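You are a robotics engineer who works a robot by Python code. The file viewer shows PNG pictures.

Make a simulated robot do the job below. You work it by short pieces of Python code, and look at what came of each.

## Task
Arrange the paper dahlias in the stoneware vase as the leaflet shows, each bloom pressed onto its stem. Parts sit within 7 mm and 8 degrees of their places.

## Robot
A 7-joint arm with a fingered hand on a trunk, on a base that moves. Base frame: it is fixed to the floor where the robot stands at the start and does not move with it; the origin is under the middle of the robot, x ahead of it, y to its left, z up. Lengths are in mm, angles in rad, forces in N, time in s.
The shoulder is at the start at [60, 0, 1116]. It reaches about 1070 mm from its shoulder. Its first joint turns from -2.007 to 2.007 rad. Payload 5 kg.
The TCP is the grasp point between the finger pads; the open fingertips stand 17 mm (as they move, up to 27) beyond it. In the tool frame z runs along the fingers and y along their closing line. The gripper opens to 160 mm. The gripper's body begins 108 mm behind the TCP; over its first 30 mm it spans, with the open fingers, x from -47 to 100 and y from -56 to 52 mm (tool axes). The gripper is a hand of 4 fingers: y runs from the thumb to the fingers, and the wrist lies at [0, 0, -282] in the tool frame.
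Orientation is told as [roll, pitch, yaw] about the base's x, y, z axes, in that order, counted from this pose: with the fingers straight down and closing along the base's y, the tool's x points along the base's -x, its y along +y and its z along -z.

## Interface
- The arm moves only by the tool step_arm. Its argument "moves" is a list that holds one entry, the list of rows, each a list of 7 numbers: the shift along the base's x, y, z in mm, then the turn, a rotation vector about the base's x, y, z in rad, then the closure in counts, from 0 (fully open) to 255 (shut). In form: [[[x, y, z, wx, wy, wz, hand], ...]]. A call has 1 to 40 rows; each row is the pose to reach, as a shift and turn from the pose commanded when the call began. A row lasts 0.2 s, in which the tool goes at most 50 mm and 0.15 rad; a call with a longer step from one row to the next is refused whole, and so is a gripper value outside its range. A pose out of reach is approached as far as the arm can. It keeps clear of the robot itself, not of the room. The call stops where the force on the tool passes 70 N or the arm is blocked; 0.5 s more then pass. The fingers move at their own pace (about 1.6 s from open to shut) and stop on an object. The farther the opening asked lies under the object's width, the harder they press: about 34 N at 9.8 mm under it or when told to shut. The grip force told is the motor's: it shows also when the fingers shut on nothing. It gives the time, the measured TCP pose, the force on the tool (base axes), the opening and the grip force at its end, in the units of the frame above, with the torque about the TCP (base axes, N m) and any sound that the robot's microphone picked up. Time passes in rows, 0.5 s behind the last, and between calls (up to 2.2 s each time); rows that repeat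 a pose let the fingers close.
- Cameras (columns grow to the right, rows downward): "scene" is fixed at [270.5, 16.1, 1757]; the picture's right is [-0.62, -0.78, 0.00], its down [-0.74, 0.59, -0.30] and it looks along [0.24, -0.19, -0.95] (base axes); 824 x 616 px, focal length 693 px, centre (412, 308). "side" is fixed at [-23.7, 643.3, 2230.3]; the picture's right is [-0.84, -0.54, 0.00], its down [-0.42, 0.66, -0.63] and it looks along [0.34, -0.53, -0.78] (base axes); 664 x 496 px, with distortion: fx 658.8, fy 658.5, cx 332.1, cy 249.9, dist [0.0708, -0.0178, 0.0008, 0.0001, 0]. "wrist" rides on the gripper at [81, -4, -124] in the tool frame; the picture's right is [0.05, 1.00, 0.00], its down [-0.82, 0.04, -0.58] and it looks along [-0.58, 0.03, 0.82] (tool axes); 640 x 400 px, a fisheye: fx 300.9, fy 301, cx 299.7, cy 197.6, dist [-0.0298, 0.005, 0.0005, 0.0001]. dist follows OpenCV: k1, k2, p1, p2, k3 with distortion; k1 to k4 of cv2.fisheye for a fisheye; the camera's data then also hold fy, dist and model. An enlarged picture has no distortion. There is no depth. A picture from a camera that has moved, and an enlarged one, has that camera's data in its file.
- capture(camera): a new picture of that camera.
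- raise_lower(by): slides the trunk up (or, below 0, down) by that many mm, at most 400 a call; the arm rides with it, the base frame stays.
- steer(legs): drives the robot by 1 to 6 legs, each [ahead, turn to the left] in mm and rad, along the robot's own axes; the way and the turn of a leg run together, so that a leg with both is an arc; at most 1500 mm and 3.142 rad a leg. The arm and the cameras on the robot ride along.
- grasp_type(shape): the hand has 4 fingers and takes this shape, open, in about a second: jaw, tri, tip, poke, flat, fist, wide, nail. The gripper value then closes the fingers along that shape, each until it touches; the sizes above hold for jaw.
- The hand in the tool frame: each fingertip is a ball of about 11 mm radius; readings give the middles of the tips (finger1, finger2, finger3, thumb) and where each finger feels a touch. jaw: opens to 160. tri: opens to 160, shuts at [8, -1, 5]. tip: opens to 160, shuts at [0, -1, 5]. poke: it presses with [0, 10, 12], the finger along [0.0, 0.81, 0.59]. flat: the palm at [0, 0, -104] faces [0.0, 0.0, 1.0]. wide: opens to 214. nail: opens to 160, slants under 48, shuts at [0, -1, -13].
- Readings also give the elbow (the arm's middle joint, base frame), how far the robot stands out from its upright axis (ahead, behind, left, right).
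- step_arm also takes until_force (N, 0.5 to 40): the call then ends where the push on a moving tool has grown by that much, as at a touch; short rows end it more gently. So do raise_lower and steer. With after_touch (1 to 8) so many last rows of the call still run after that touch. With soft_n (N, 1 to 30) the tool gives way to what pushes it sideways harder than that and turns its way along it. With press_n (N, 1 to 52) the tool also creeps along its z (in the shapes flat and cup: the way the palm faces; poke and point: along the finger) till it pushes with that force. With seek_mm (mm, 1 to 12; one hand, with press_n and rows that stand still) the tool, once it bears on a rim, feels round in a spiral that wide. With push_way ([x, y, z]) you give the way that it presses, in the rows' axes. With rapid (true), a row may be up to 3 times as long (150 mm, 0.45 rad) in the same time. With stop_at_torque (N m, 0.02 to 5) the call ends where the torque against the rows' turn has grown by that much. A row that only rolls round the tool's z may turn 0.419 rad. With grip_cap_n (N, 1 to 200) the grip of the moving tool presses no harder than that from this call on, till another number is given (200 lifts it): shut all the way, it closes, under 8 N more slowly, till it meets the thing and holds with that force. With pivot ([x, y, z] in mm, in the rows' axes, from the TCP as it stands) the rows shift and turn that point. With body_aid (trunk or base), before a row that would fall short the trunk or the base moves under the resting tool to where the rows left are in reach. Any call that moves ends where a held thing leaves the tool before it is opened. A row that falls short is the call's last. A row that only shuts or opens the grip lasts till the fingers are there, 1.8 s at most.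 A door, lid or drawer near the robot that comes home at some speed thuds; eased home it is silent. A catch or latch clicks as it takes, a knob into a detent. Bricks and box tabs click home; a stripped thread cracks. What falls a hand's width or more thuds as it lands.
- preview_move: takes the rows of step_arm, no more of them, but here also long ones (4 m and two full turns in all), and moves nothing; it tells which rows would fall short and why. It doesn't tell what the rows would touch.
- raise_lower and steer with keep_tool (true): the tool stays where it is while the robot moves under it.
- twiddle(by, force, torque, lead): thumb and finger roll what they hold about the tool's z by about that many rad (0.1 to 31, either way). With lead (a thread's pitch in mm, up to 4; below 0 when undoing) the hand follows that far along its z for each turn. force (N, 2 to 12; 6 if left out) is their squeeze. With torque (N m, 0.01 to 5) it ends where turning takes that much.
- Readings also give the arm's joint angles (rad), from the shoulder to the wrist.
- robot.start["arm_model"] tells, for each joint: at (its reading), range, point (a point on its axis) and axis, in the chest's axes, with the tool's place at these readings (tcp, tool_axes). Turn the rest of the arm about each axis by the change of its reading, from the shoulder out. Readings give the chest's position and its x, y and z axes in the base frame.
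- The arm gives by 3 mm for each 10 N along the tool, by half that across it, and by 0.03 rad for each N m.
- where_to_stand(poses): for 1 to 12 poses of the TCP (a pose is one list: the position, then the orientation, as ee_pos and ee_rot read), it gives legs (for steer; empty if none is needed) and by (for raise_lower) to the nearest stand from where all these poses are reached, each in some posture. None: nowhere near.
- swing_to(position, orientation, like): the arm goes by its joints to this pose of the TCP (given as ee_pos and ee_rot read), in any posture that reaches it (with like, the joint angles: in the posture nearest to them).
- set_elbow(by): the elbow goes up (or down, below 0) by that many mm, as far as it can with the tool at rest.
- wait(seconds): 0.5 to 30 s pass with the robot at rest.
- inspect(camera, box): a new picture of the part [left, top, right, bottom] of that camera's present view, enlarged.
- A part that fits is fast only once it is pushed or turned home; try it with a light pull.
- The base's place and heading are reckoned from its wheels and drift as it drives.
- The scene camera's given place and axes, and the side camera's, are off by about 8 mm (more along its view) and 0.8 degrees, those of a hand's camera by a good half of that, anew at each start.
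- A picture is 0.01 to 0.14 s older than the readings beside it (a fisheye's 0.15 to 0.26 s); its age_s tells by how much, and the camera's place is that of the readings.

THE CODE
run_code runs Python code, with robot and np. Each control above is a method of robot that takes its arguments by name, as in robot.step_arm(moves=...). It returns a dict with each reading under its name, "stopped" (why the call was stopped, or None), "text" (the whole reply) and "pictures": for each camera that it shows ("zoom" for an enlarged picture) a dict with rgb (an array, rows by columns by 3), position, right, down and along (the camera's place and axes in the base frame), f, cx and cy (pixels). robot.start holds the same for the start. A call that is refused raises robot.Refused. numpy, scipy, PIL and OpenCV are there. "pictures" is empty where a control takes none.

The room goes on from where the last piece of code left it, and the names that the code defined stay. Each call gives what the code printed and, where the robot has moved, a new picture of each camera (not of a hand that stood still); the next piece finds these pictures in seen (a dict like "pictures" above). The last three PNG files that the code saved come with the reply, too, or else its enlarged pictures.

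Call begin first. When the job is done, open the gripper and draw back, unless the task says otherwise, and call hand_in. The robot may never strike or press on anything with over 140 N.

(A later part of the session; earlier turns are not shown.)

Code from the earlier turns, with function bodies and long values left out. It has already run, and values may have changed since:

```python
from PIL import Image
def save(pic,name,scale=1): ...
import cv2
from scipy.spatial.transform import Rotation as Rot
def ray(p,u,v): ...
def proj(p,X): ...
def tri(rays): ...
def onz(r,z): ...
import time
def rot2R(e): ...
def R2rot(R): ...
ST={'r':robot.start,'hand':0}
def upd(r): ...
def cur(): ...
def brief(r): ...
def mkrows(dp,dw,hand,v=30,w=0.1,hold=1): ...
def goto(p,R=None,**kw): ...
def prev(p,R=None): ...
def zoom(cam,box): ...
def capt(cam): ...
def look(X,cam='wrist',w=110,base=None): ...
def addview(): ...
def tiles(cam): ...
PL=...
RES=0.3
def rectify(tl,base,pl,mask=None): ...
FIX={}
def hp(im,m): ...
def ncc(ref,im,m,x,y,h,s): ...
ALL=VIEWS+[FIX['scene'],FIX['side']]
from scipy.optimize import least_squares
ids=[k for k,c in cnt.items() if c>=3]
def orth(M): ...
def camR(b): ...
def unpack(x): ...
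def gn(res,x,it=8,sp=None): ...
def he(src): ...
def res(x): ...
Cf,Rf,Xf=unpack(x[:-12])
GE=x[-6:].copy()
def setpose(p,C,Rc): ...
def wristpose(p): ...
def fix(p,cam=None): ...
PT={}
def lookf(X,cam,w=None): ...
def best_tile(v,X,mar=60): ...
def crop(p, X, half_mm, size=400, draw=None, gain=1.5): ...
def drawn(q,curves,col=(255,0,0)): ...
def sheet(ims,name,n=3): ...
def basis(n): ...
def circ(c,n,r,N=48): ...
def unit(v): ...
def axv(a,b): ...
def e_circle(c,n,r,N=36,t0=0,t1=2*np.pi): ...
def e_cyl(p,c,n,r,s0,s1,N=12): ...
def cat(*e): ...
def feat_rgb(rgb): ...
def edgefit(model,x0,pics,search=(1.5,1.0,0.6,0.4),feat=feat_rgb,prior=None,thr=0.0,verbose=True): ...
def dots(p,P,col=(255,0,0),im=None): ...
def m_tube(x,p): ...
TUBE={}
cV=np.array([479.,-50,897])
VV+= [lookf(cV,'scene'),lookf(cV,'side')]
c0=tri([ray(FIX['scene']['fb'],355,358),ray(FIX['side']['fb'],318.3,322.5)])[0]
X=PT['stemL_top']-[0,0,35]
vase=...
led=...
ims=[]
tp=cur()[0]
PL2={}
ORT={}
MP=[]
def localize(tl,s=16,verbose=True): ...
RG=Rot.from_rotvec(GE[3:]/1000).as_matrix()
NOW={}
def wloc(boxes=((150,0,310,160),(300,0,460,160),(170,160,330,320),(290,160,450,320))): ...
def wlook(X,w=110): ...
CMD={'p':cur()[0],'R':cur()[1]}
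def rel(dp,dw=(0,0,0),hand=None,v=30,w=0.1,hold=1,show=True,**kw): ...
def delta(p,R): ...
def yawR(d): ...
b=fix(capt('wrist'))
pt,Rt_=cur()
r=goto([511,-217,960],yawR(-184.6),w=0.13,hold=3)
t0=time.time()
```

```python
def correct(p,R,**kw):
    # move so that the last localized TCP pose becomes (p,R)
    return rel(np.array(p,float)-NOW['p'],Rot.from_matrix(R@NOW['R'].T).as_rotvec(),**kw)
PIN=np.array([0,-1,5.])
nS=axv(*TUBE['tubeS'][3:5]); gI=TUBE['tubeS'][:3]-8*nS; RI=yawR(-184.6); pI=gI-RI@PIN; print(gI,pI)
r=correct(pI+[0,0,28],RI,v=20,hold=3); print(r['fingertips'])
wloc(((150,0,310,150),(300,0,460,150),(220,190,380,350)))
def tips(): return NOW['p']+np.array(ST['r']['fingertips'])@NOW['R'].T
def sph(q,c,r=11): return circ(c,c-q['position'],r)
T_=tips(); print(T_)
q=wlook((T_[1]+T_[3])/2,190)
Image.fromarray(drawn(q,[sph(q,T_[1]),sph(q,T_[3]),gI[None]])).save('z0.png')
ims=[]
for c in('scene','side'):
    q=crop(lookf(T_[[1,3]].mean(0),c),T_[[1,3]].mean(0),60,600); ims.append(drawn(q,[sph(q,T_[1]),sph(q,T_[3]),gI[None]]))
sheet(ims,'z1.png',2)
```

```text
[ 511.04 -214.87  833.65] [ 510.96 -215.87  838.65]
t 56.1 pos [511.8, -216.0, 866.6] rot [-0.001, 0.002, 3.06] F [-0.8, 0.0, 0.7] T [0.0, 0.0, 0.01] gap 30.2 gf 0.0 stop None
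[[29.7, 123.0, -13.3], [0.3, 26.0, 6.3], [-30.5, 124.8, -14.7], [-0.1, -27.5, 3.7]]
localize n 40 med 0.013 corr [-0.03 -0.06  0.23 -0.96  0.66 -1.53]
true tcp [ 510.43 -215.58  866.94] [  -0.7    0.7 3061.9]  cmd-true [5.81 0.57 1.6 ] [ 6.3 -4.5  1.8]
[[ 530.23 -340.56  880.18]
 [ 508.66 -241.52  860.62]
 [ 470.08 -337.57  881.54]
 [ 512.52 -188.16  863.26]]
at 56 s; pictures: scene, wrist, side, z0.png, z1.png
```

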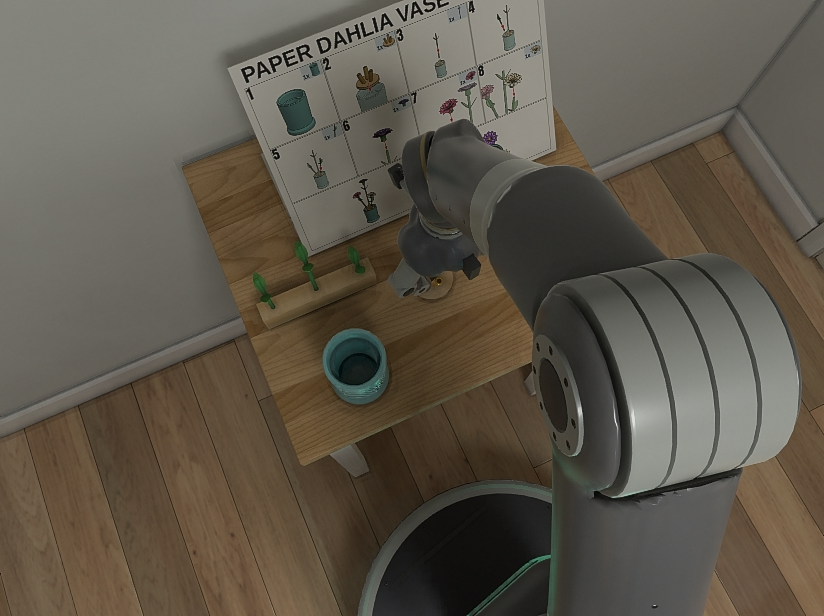

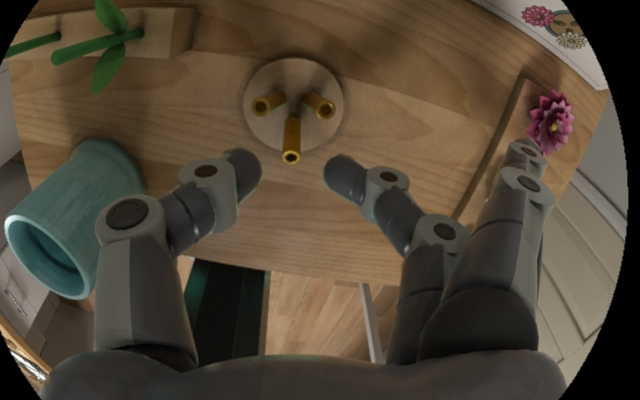

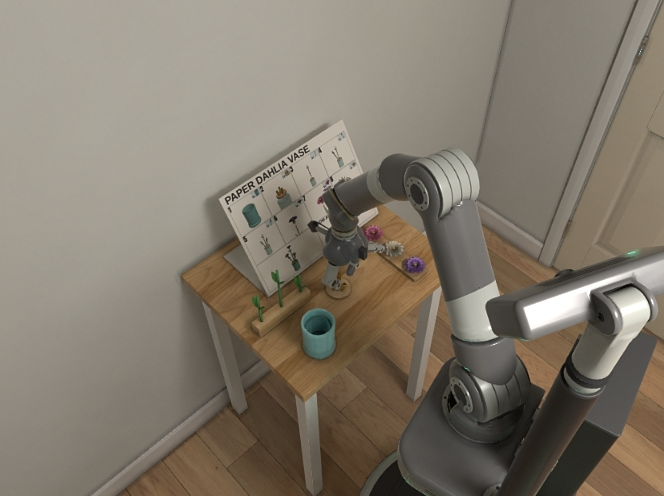

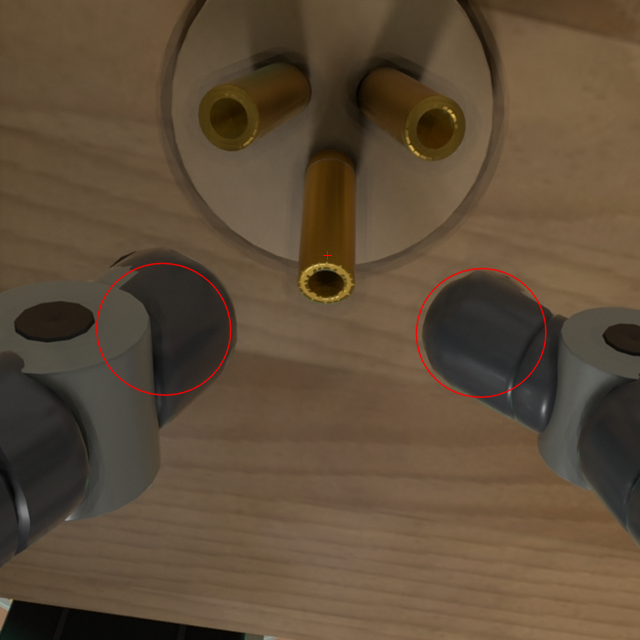

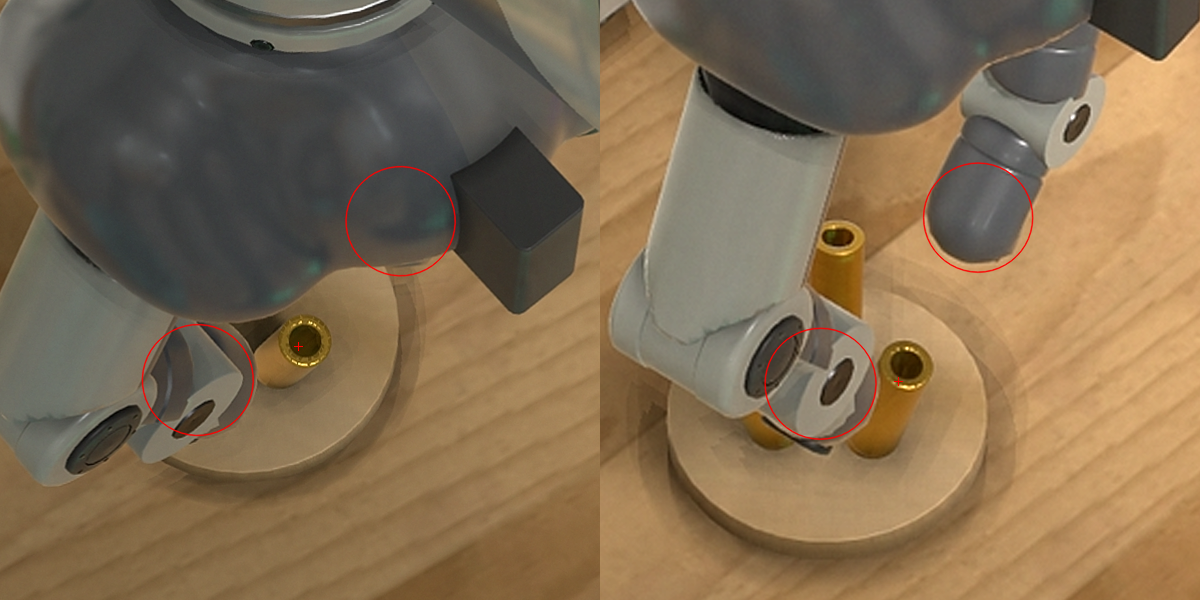

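```python
_wloc=wloc
def wloc(*a):
    o=_wloc(*a)
    if NOW['ok']: CMD['p'],CMD['R']=NOW['p'].copy(),NOW['R'].copy()
    return o
CMD['p'],CMD['R']=NOW['p'].copy(),NOW['R'].copy()
r=goto(pI+[0,0.5,0],RI,v=10,hold=1)
r=rel([0,0,0],hand=230,hold=1)
r=rel([0,0,0],hand=255,hold=4,grip_cap_n=25); print(r['text'])
r=rel([0,0,12],v=4,hold=3); print(r['text'])
wloc(((130,0,270,140),(320,0,460,140),(220,200,380,350)))
def m_ins(x,p,tubes=(0,1,2),disc_=True):
    # x: disc top centre, tilt a,b, azimuth of tube 0 (rad)
    Rm=insR(x); E=[]
    if disc_: E.append(e_circle(x[:3],Rm[:,2],32.95,60))
    for i in tubes:
        m,n=instube(x,i); E+= [e_circle(m,n,3.27,20),e_cyl(p,m,n,5.4,-28,-1,10)]
    return cat(*E)
def insR(x): return Rot.from_rotvec([-x[4],x[3],0]).as_matrix()@Rot.from_rotvec([0,0,x[5]]).as_matrix()
TA=np.radians(15)
def instube(x,i):
    Rm=insR(x); a=i*2*np.pi/3; e=np.array([np.cos(a),np.sin(a),0])
    return x[:3]+Rm@(20.3*e+[0,0,32.75]),Rm@(np.sin(TA)*e+[0,0,np.cos(TA)])
x0=np.array([529.2,-216.3,808.6+12,0,0,np.radians(175.4)])
pics=[wlook(x0[:3]+[0,0,12],150),lookf(x0[:3],'scene'),lookf(x0[:3],'side')]
xi=edgefit(m_ins,x0,pics,search=(2.5,1.5,1,.6)); print(xi[:3],np.degrees(xi[3:]))
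sheet([dots(q,m_ins(xi,q)[0]) for q in [crop(t,xi[:3]+[0,0,12],50,550) for t in pics]],'z0.png',3)
```

```text
t 57.2 pos [513.9, -215.4, 838.9] rot [-0.001, 0.002, 3.06] F [-1.0, -0.1, -0.2] T [0.01, 0.01, -0.02] gap 30.2 gf 0.0 stop None
t 58.5 pos [513.9, -215.3, 838.9] rot [-0.001, 0.002, 3.06] F [0.4, 0.3, -0.3] T [0.0, 0.01, 0.01] gap 16.1 gf 0.0 stop None
t 60.6 pos [513.2, -215.6, 840.5] rot [-0.001, 0.004, 3.06] F [-0.4, 0.3, 3.8] T [0.02, -0.03, 0.03] gap 0.0 gf 17.6 stop None
time_s: 60.6
ee_pos: [513.2, -215.6, 840.5]
ee_rot: [-0.001, 0.004, 3.06]
force: [-0.4, 0.3, 3.8]
mean force: [-0.08, -0.15, 1.05]
torque: [0.02, -0.03, 0.03]
finger_gap: 0.0
grasp_force: 17.6
shape: tip
fingertips: [[30.2, 95.2, 3.9], [0.1, 6.2, 4.2], [-30.1, 108.1, -1.3], [0.1, -7.6, 1.8]]
joint angles: [0.538, 0.574, 0.112, 1.953, -0.286, 0.716, 1.103]
elbow: [271.3, -118.5, 1420.3]
joints allow a turn about the tool's z of: [3.665, -4.712]
trunk travel left (down, up): [-725.0, 265.0]
robot x, y, heading: [-2.0, -1.2, 0.005]
stands out: [621.0, 302.0, 345.0, 345.0]
chest position: [-0.3, -0.1, 1115.7]
chest axes: [[1.0, 0.0, 0.0001], [0.0, 1.0, 0.0], [-0.0001, 0.0, 1.0]]
t 62.0 pos [513.1, -214.5, 849.7] rot [-0.001, 0.002, 3.06] F [0.6, 0.8, -0.2] T [0.02, 0.0, -0.02] gap 0.0 gf 16.6 stop stopped in row 5: the held thing left the tool; the commanded pose is now the measured one
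time_s: 62.0
ee_pos: [513.1, -214.5, 849.7]
ee_rot: [-0.001, 0.002, 3.06]
force: [0.6, 0.8, -0.2]
mean force: [0.15, 1.02, 0.6]
torque: [0.02, 0.0, -0.02]
finger_gap: 0.0
grasp_force: 16.6
shape: tip
fingertips: [[29.6, 93.4, 5.1], [0.0, 6.4, 5.1], [-30.6, 95.2, 4.7], [0.1, -6.9, 1.9]]
joint angles: [0.536, 0.553, 0.112, 1.953, -0.288, 0.744, 1.093]
elbow: [265.3, -118.6, 1422.8]
joints allow a turn about the tool's z of: [3.665, -4.712]
trunk travel left (down, up): [-725.0, 265.0]
robot x, y, heading: [-2.0, -1.2, 0.005]
stands out: [621.0, 302.0, 345.0, 345.0]
chest position: [-0.2, -0.1, 1115.7]
chest axes: [[1.0, 0.0, 0.0], [0.0, 1.0, 0.0], [0.0, 0.0, 1.0]]
stopped in row 5: the held thing left the tool; the commanded pose is now the measured one
localize n 26 med 0.011 corr [-0.26  0.98  0.55 -0.28  2.01 -0.11]
true tcp [ 512.86 -214.92  850.53] [   0.2    1.7 3062.1]  cmd-true [ 0.24  0.42 -0.83] [ 1.2 -0.4 -2.1]
n 338 of 540 med 0.242
[ 529.41 -215.05  821.45] [ -2.6   -2.25 174.14]
at 62 s; pictures: scene, wrist, side, z0.png
```

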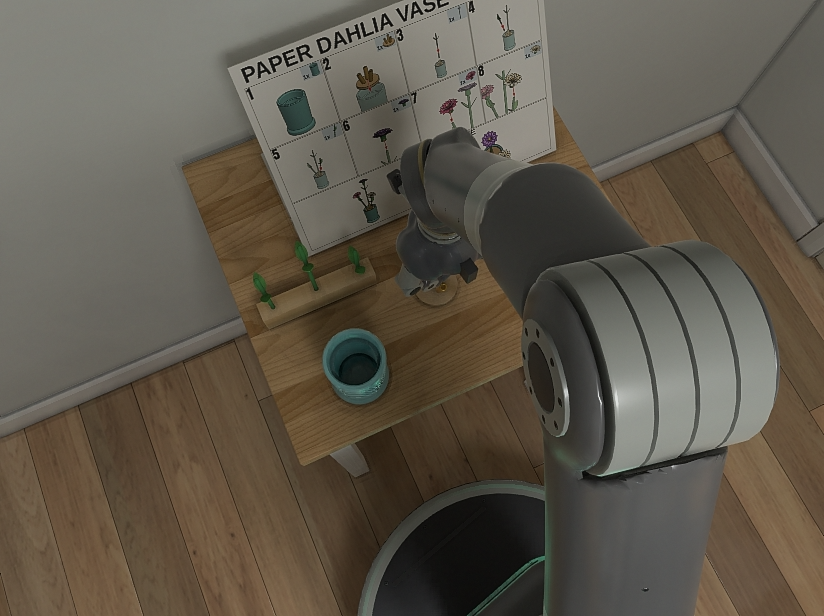

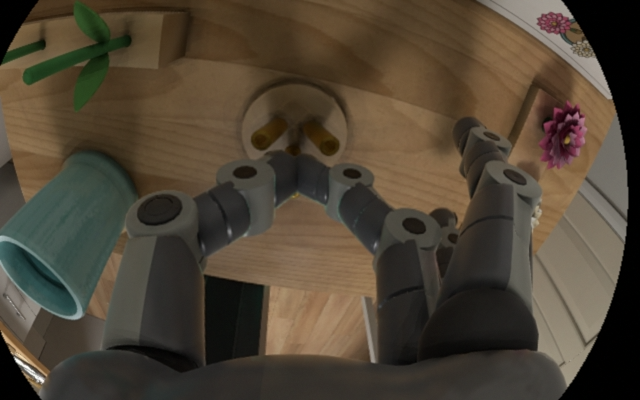

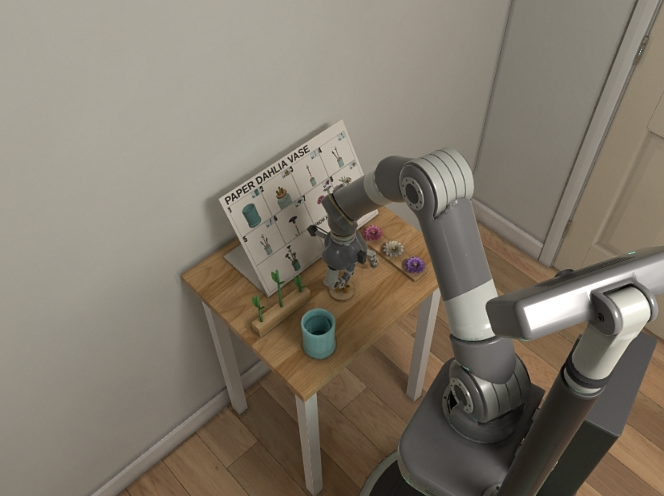

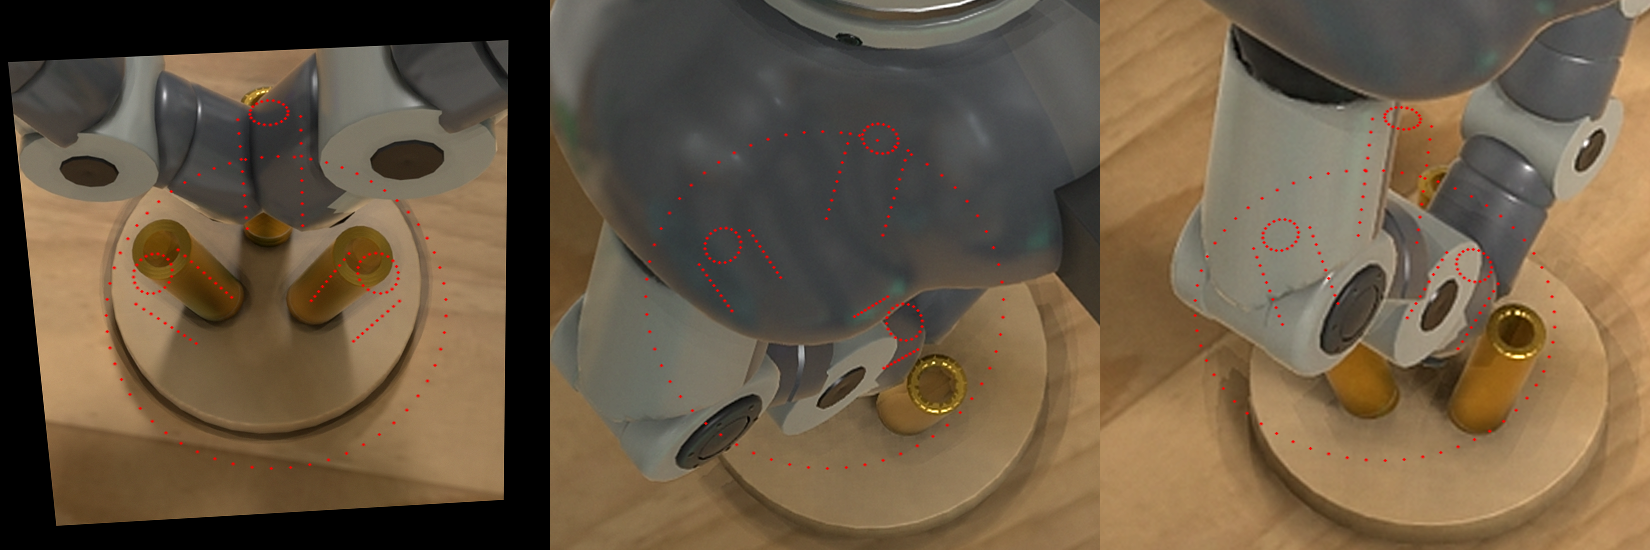

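```python
r=rel([0,0,0],hand=205,hold=3,grip_cap_n=200); print(r['fingertips'])
r=rel([-10,0,18],v=10,hold=3); print(r['fingertips'])
WB=((130,0,270,140),(320,0,460,140),(220,200,380,350))
wloc(WB)
x0=np.array([515.5,-214.5,808.6,0,0,np.radians(175.4)])
pics=[wlook(x0[:3]+[0,0,12],150),lookf(x0[:3],'scene'),lookf(x0[:3],'side')]
flat=lambda x:np.array([(x[2]-808.6)*10,x[3]*1000,x[4]*1000])
xi=edgefit(m_ins,x0,pics[:1],search=(4,2.5,1.5,1,.6),prior=flat); print(xi[:3],np.degrees(xi[3:]))
sheet([dots(q,m_ins(xi,q)[0]) for q in [crop(t,xi[:3]+[0,0,12],50,550) for t in pics]],'z0.png',3)
```

```text
t 63.5 pos [513.1, -214.5, 849.6] rot [-0.001, 0.002, 3.06] F [-0.5, 0.4, -0.6] T [0.03, -0.04, 0.01] gap 30.9 gf 0.0 stop None
[[29.4, 123.7, -14.9], [-0.5, 26.9, 6.4], [-30.1, 125.2, -14.7], [-0.2, -28.8, 3.5]]
t 64.8 pos [504.8, -215.2, 868.1] rot [-0.001, 0.002, 3.06] F [-0.2, -0.8, 0.1] T [-0.01, -0.02, -0.02] gap 30.9 gf 0.0 stop None
[[29.4, 123.7, -14.9], [-0.5, 26.9, 6.4], [-30.1, 125.2, -14.7], [-0.2, -28.8, 3.5]]
localize n 37 med 0.014 corr [-0.84  0.02  0.33 -0.24  1.79  0.32]
true tcp [ 503.1  -215.51  868.24] [  -0.1    2.  3061.6]  cmd-true [-0.24  0.59  0.28] [-0.3  0.3  0.5]
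n 170 of 180 med 0.081
[ 518.94 -215.76  808.6 ] [ -0.     0.   172.53]
at 65 s; pictures: scene, wrist, side, z0.png
```

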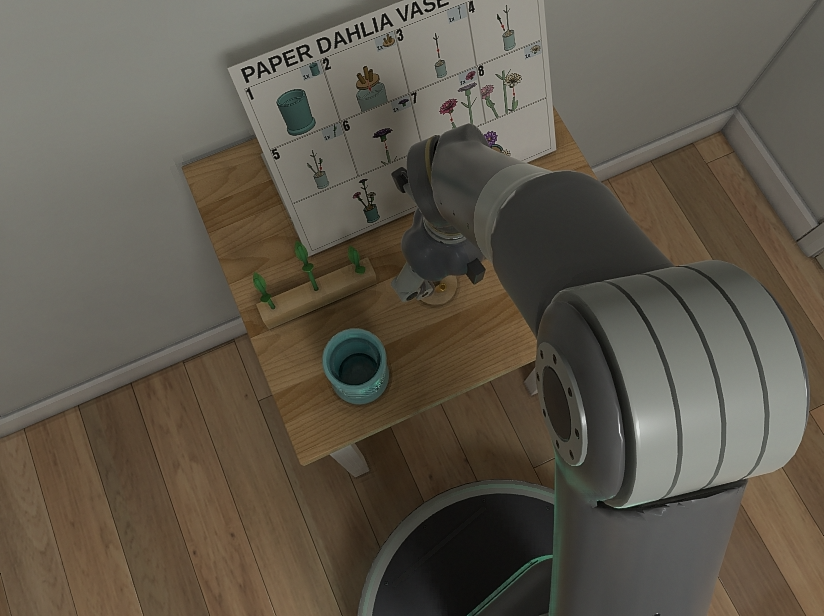

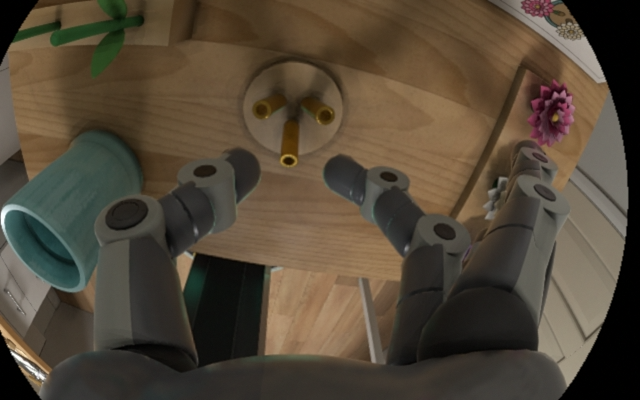

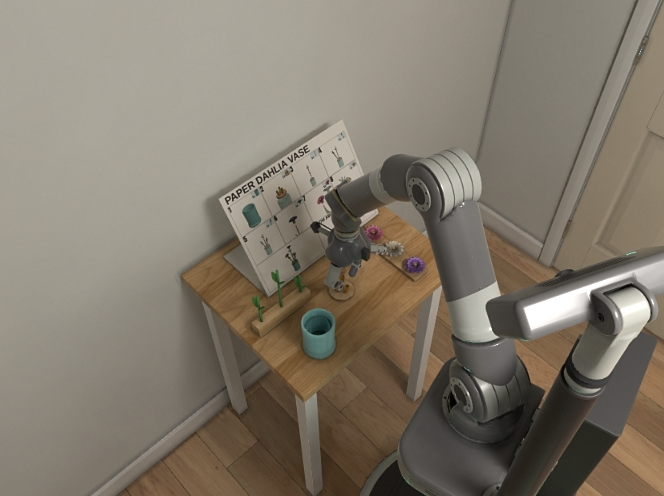

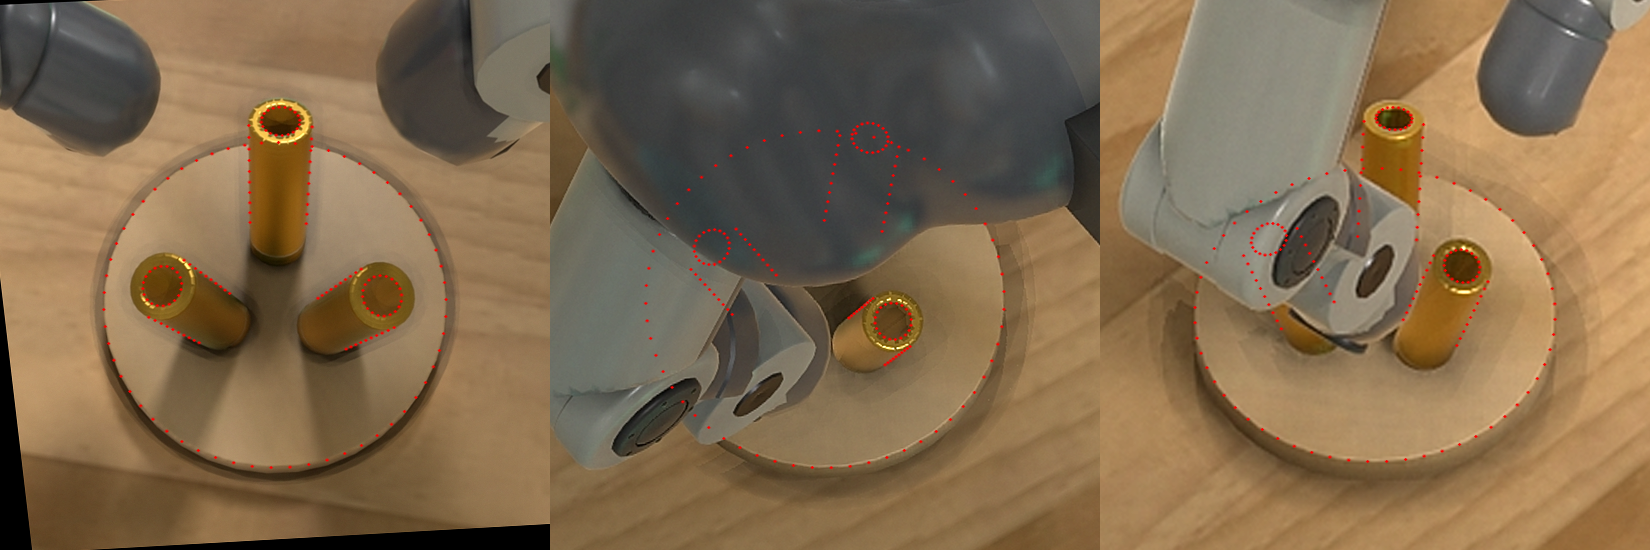

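```python
qs=[crop(t,xi[:3]+[0,0,12],50,550) for t in pics]
def totool(X): return (np.atleast_2d(X)-NOW['p'])@NOW['R']
def fromtool(X): return NOW['p']+np.array(X)@NOW['R'].T
ims=[]
for a,b_,r0 in(((105,417),(210,240),8),((207,394),(275,272),5)):
    X,e=tri([ray(qs[1],*a),ray(qs[2],*b_)]); t=totool(X)[0]; print(t,e)
    P3=[wlook(fromtool([-t[0],t[1],t[2]]),100),lookf(X,'scene'),lookf(X,'side')]
    def mcap(x,p):
        s=x[4] if np.linalg.norm(p['position']-NOW['C'])<1 else x[0]
        return e_circle(fromtool([s,x[1],x[2]]),NOW['R'][:,0],x[3],40)
    xc=edgefit(mcap,[*t,r0,-t[0]],P3,search=(2.5,1.5,1,.6)); print(xc,'mid',(xc[0]+xc[4])/2)
    for p in P3:
        q=crop(p,mcap(xc,p)[0].mean(0),16,400); ims.append(dots(q,mcap(xc,p)[0]))
sheet(ims,'z0.png',3)
```

```text
[-15.05 -61.26 -55.46] [0.4, 0.4]
n 105 of 120 med 0.121
[-14.09 -60.8  -53.61   9.13  15.82] mid 0.8639349428378029
[-12.16 -38.59 -18.44] [0.2, 0.2]
n 120 of 120 med 0.092
[-12.33 -38.57 -18.51   5.44  13.82] mid 0.7444101263897753
at 65 s; pictures: z0.png
```

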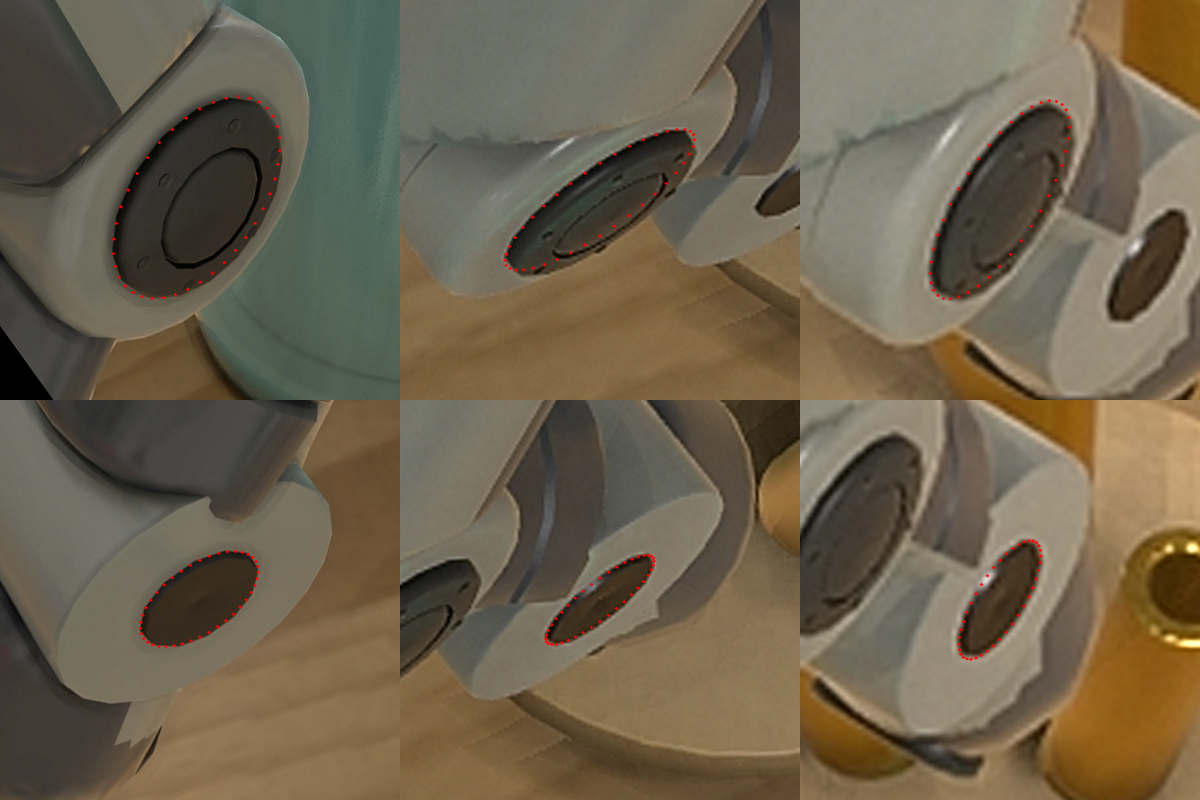

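```python
PIN=np.array([0.75,-1,4.])
def servo(p,R,tol=0.35,n=5,boxes=None,ang=0.004):
    for i in range(n):
        wloc(boxes or WB); e=np.array(p)-NOW['p']; a=Rot.from_matrix(R@NOW['R'].T).as_rotvec()
        if np.linalg.norm(e)<tol and np.linalg.norm(a)<ang: break
        if i<n-1: rel(e,a,v=5,hold=2,show=False)
    print('servo err',e,a*1000)
m,n=instube(xi,0); gI=m-9*n; RI=yawR(np.degrees(xi[5])); pI=gI-RI@PIN; print(gI,pI)
r=goto(pI,RI,v=8,hold=2)
r=rel([0,0,0],hand=228,hold=2); print(r['fingertips'])
servo(pI,RI)
print(totool(gI))
q=wlook(gI,100); Image.fromarray(drawn(q,[gI[None],fromtool(PIN)[None]])).save('z0.png')
```

```text
[ 501.12 -213.43  832.66] [ 500.25 -214.32  836.66]
t 66.1 pos [500.5, -214.2, 837.0] rot [-0.004, -0.002, 3.015] F [-0.5, -1.3, -0.6] T [0.03, 0.0, -0.01] gap 30.9 gf 0.0 stop None
t 67.5 pos [500.6, -214.3, 837.2] rot [-0.004, 0.0, 3.015] F [-0.2, 0.4, -0.2] T [-0.01, 0.0, 0.01] gap 17.1 gf 0.0 stop None
[[29.7, 125.5, -14.7], [0.2, 19.1, 6.7], [-29.9, 123.0, -12.8], [0.3, -21.4, 3.4]]
localize n 28 med 0.011 corr [-0.39 -0.49  0.57 -0.67  1.39  1.34]
true tcp [ 499.88 -214.17  837.  ] [  -1.6   -0.6 3014.6]  cmd-true [ 0.37 -0.16 -0.34] [-1.7 -0.4 -3.4]
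localize n 29 med 0.013 corr [-0.93  0.1   0.17  0.31  1.49  1.16]
true tcp [ 499.91 -214.14  836.91] [  -1.7   -0.8 3006.2]  cmd-true [ 0.34 -0.18 -0.25] [-1.8 -0.5  5. ]
localize n 28 med 0.016 corr [-0.63  0.77 -1.18  1.51  2.41 -0.39]
true tcp [ 500.58 -213.13  835.42] [   2.4    4.9 3014.9]  cmd-true [-0.33 -1.19  1.23] [ 3.   4.6 -3.7]
localize n 29 med 0.015 corr [-1.69  1.1  -0.32  5.16  3.32  3.3 ]
true tcp [ 500.23 -214.32  836.95] [  -0.4    1.9 3012.1]  cmd-true [ 0.01 -0.01 -0.29] [-0.2  1.9 -0.9]
servo err [ 0.01 -0.01 -0.29] [-0.16  1.92 -0.93]
[[ 0.76 -0.99  4.29]]
at 70 s; pictures: scene, wrist, side, z0.png
```

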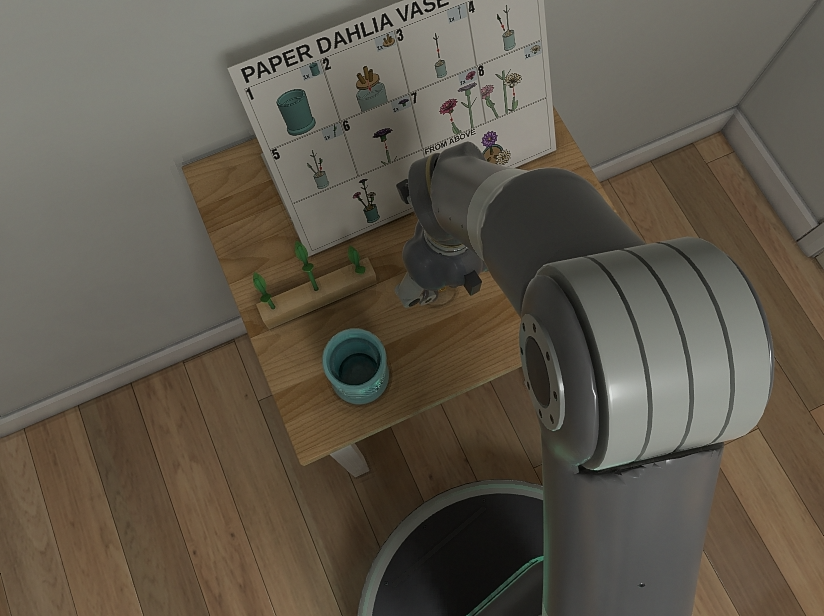

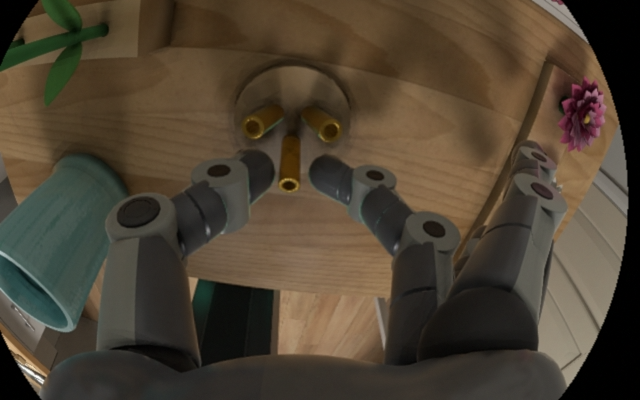

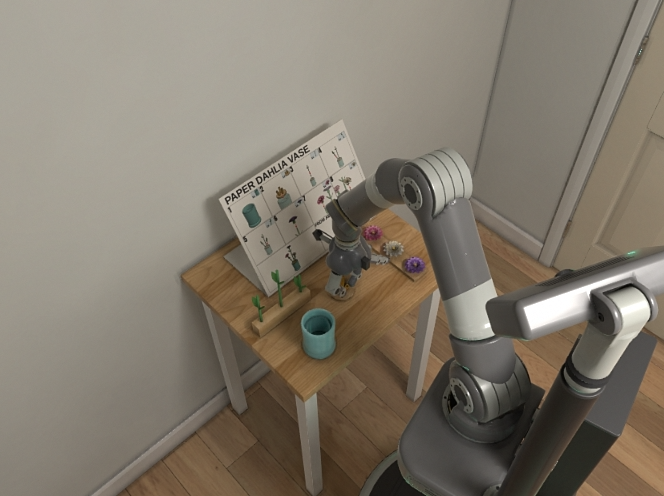

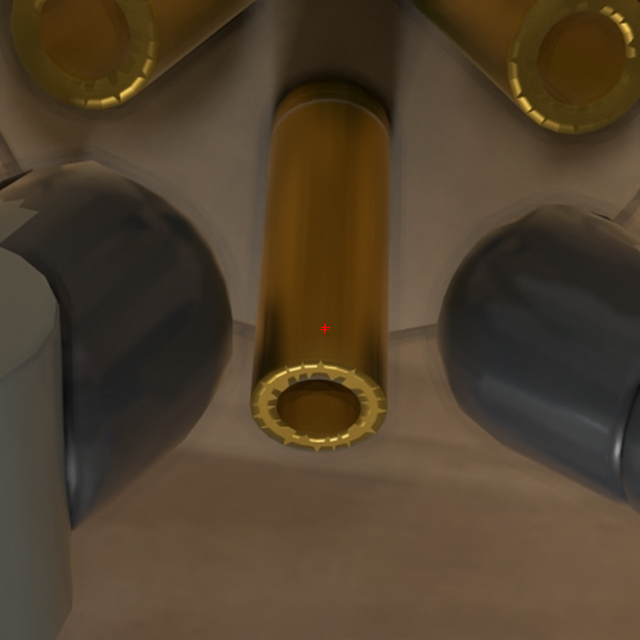

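```python
PIN=np.array([0.75,0,4.])
def intool(w=130,X=None,rel_=(0,0,20)):
    # wrist zoom with the pose expressed in the TOOL frame
    b=setpose(WB0,GE[:3],RG); u,v=proj(b,np.array(rel_,float) if X is None else X)[0]
    l=np.clip(u-w/2,0,640-w); t=np.clip(v-w/2,0,400-w)
    return setpose(zoom('wrist',[l,t,l+w,t+w]),GE[:3],RG)
WB0=capt('wrist')
def fitins(x0,show=None,search=(2.5,1.5,1,.6)):
    p=wlook(x0[:3]+[0,0,12],150)
    def mm(x,p): return cat(e_circle(x[:3],insR(x)[:,2],32.95,60),m_ins(x,p,(1,2),False))
    x=edgefit(mm,x0,[p],search=search); m,n=instube(x,0)
    g=totool(m)[0]; nt=n@NOW['R']; g=g+nt*(4-g[2])/nt[2]
    print('insert',x[:3],np.degrees(x[3:]),'tube at pinch height (tool)',g,'mouth',totool(m)[0])
    return x,dots(p,m_ins(x,p)[0])
ims=[]
r=rel([0,0,0],hand=255,hold=3,grip_cap_n=6); print(r['fingertips'])
wloc(WB); xi1,im=fitins(xi); ims.append(im)
r=rel([0,0,0],hold=5); print(r['fingertips'])
wloc(WB); xi1,im=fitins(xi1); ims.append(im)
sheet(ims,'z0.png',2); print(r['text'])
```

```text
t 71.5 pos [502.0, -215.7, 837.7] rot [-0.004, -0.004, 3.013] F [0.2, -0.5, -0.9] T [0.05, 0.02, -0.01] gap 8.9 gf 6.0 stop None
    touch [None, [-0.1, 5.7, 5.3], None, [0.0, -5.2, 4.0]]
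[[30.0, 98.7, 3.0], [0.3, 13.8, 6.1], [-30.0, 102.1, 2.2], [0.1, -15.9, 3.6]]
localize n 27 med 0.014 corr [-1.12  0.17 -0.49 -0.05  0.39  1.01]
true tcp [ 500.17 -214.63  837.09] [  -2.7   -3.4 3012.5]  cmd-true [ 0.06  0.32 -0.15] [-2.9 -4.9 -0.3]
n 121 of 140 med 0.086
insert [ 518.7  -216.77  809.23] [  0.31  -0.56 174.4 ] tube at pinch height (tool) [0.94 0.52 4.  ] mouth [-1.44  0.66 -5.01]
t 72.9 pos [502.0, -215.7, 837.7] rot [-0.004, -0.004, 3.013] F [-0.4, 0.2, -0.4] T [0.01, 0.02, 0.03] gap 8.9 gf 6.0 stop None
    touch [None, [-0.2, 6.5, 5.9], None, [0.2, -4.9, 4.3]]
[[29.7, 95.6, 4.2], [0.3, 13.8, 6.1], [-30.7, 97.4, 3.8], [0.1, -15.9, 3.6]]
localize n 25 med 0.012 corr [-1.1   0.2  -0.48 -0.08  0.47  0.96]
true tcp [ 500.18 -214.63  837.11] [  -2.6   -3.4 3012.6]  cmd-true [-0.01 -0.01 -0.01] [ 0.1 -0.  -0.1]
n 122 of 140 med 0.111
insert [ 518.67 -216.72  809.1 ] [  0.36  -0.67 174.36] tube at pinch height (tool) [0.88 0.51 4.  ] mouth [-1.46  0.66 -4.88]
time_s: 72.9
ee_pos: [502.0, -215.7, 837.7]
ee_rot: [-0.004, -0.004, 3.013]
force: [-0.4, 0.2, -0.4]
mean force: [-0.18, -0.13, -0.22]
torque: [0.01, 0.02, 0.03]
finger_gap: 8.9
grasp_force: 6.0
shape: tip
fingertips: [[29.7, 95.6, 4.2], [0.3, 13.8, 6.1], [-30.7, 97.4, 3.8], [0.1, -15.9, 3.6]]
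touch: [-, [-0.2, 6.5, 5.9], -, [0.2, -4.9, 4.3]]
joint angles: [0.531, 0.562, 0.089, 1.986, -0.26, 0.698, 1.133]
elbow: [269.7, -119.3, 1423.1]
joints allow a turn about the tool's z of: [3.665, -4.712]
trunk travel left (down, up): [-725.0, 265.0]
robot x, y, heading: [-2.0, -1.2, 0.005]
stands out: [609.0, 302.0, 345.0, 345.0]
chest position: [-0.1, -0.2, 1115.7]
chest axes: [[1.0, 0.0, -0.0001], [0.0, 1.0, 0.0], [0.0001, 0.0, 1.0]]
at 73 s; pictures: scene, wrist, side, z0.png
```

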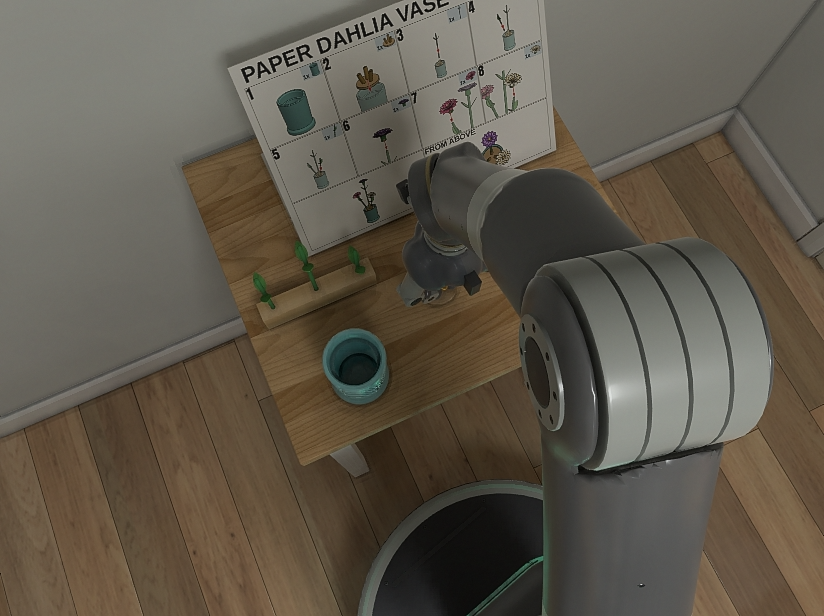

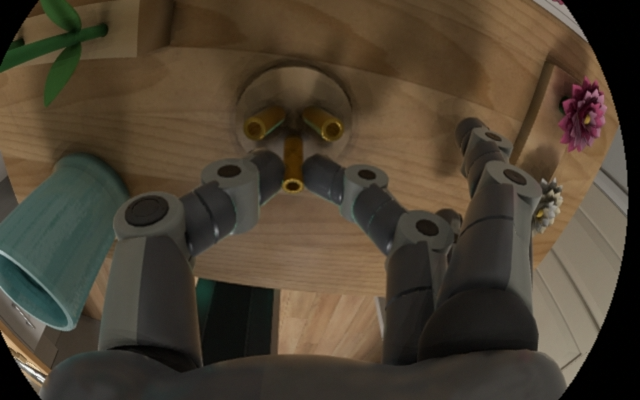

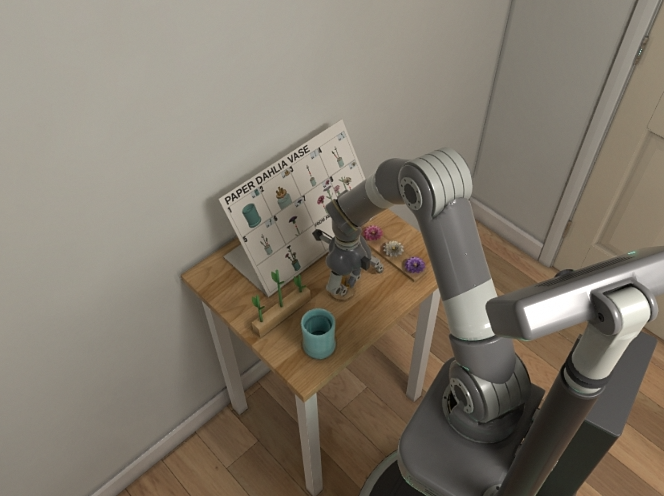

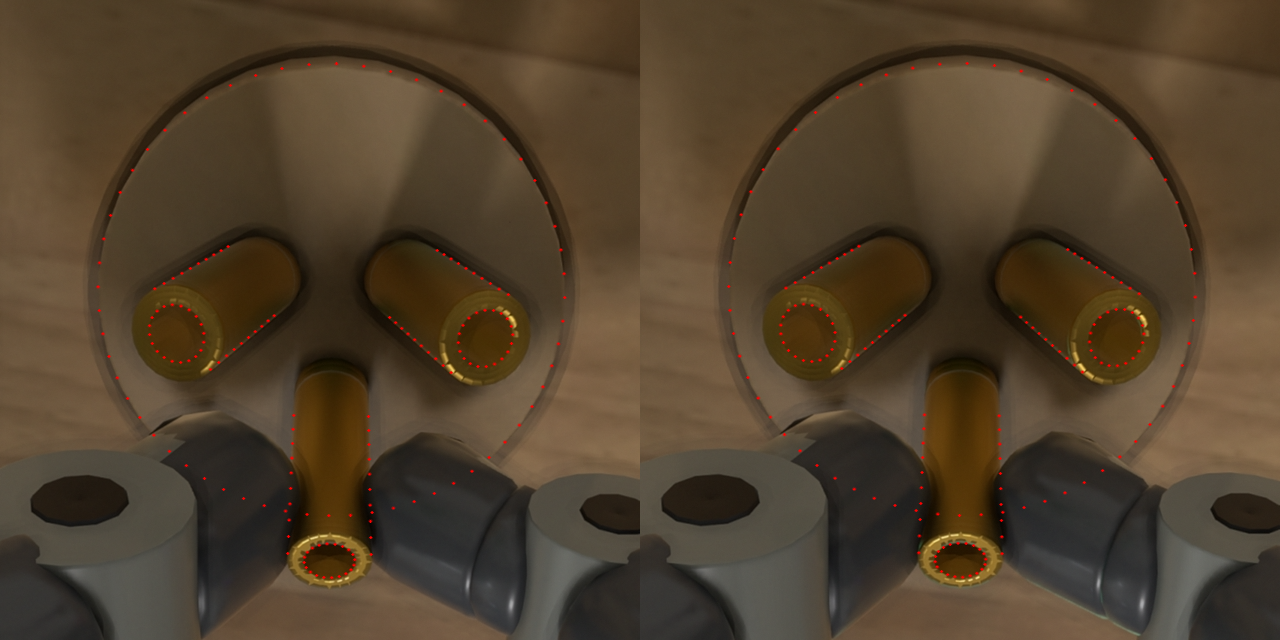

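```python
r=rel([0,0,10],v=4,hold=2,grip_cap_n=9); print(r.get('mean force'))
wloc(WB); x0=xi1.copy(); x0[:3]+=NOW['p']-pI; xi2,im=fitins(x0,search=(4,2.5,1.5,1,.6)); ims=[im]
r=rel([0,0,0],hold=8); print(r.get('mean force'))
wloc(WB); xi2,im=fitins(xi2); ims.append(im)
sheet(ims,'z0.png',2)
```

```text
t 74.0 pos [502.9, -217.0, 846.9] rot [-0.004, -0.004, 3.013] F [0.8, -0.7, -0.6] T [0.02, 0.01, 0.0] gap 8.2 gf 9.1 stop None
    touch [None, [0.3, 6.0, 4.6], None, [0.5, -4.5, 4.1]]
[-0.06, -0.75, -0.67]
localize n 27 med 0.011 corr [-0.88  0.58  0.06  0.89  1.3   1.54]
true tcp [ 500.68 -216.26  847.24] [  -2.5   -2.9 3012.7]  cmd-true [-0.5   1.64 -0.13] [ 0.1  0.5 -0.1]
n 136 of 140 med 0.119
insert [ 517.24 -216.97  817.97] [  5.09  -1.99 176.28] tube at pinch height (tool) [0.93 0.29 4.  ] mouth [-0.66  0.63 -5.17]
t 75.9 pos [502.9, -216.9, 846.8] rot [-0.004, -0.004, 3.013] F [0.5, 0.3, -0.7] T [0.04, 0.0, 0.01] gap 8.2 gf 9.1 stop None
    touch [None, [-0.1, 6.8, 4.7], None, [-0.1, -4.9, 3.9]]
[0.18, 0.08, -0.7]
localize n 27 med 0.013 corr [-0.77  0.56 -0.18  0.32  1.2   1.46]
true tcp [ 500.72 -216.16  846.95] [  -2.6   -3.6 3012.7]  cmd-true [-0.03 -0.11  0.29] [-0.2 -0.6 -0. ]
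n 136 of 140 med 0.123
insert [ 517.22 -216.84  817.46] [  5.09  -2.01 176.31] tube at pinch height (tool) [0.85 0.3  4.  ] mouth [-0.71  0.64 -4.96]
at 76 s; pictures: scene, wrist, side, z0.png
```

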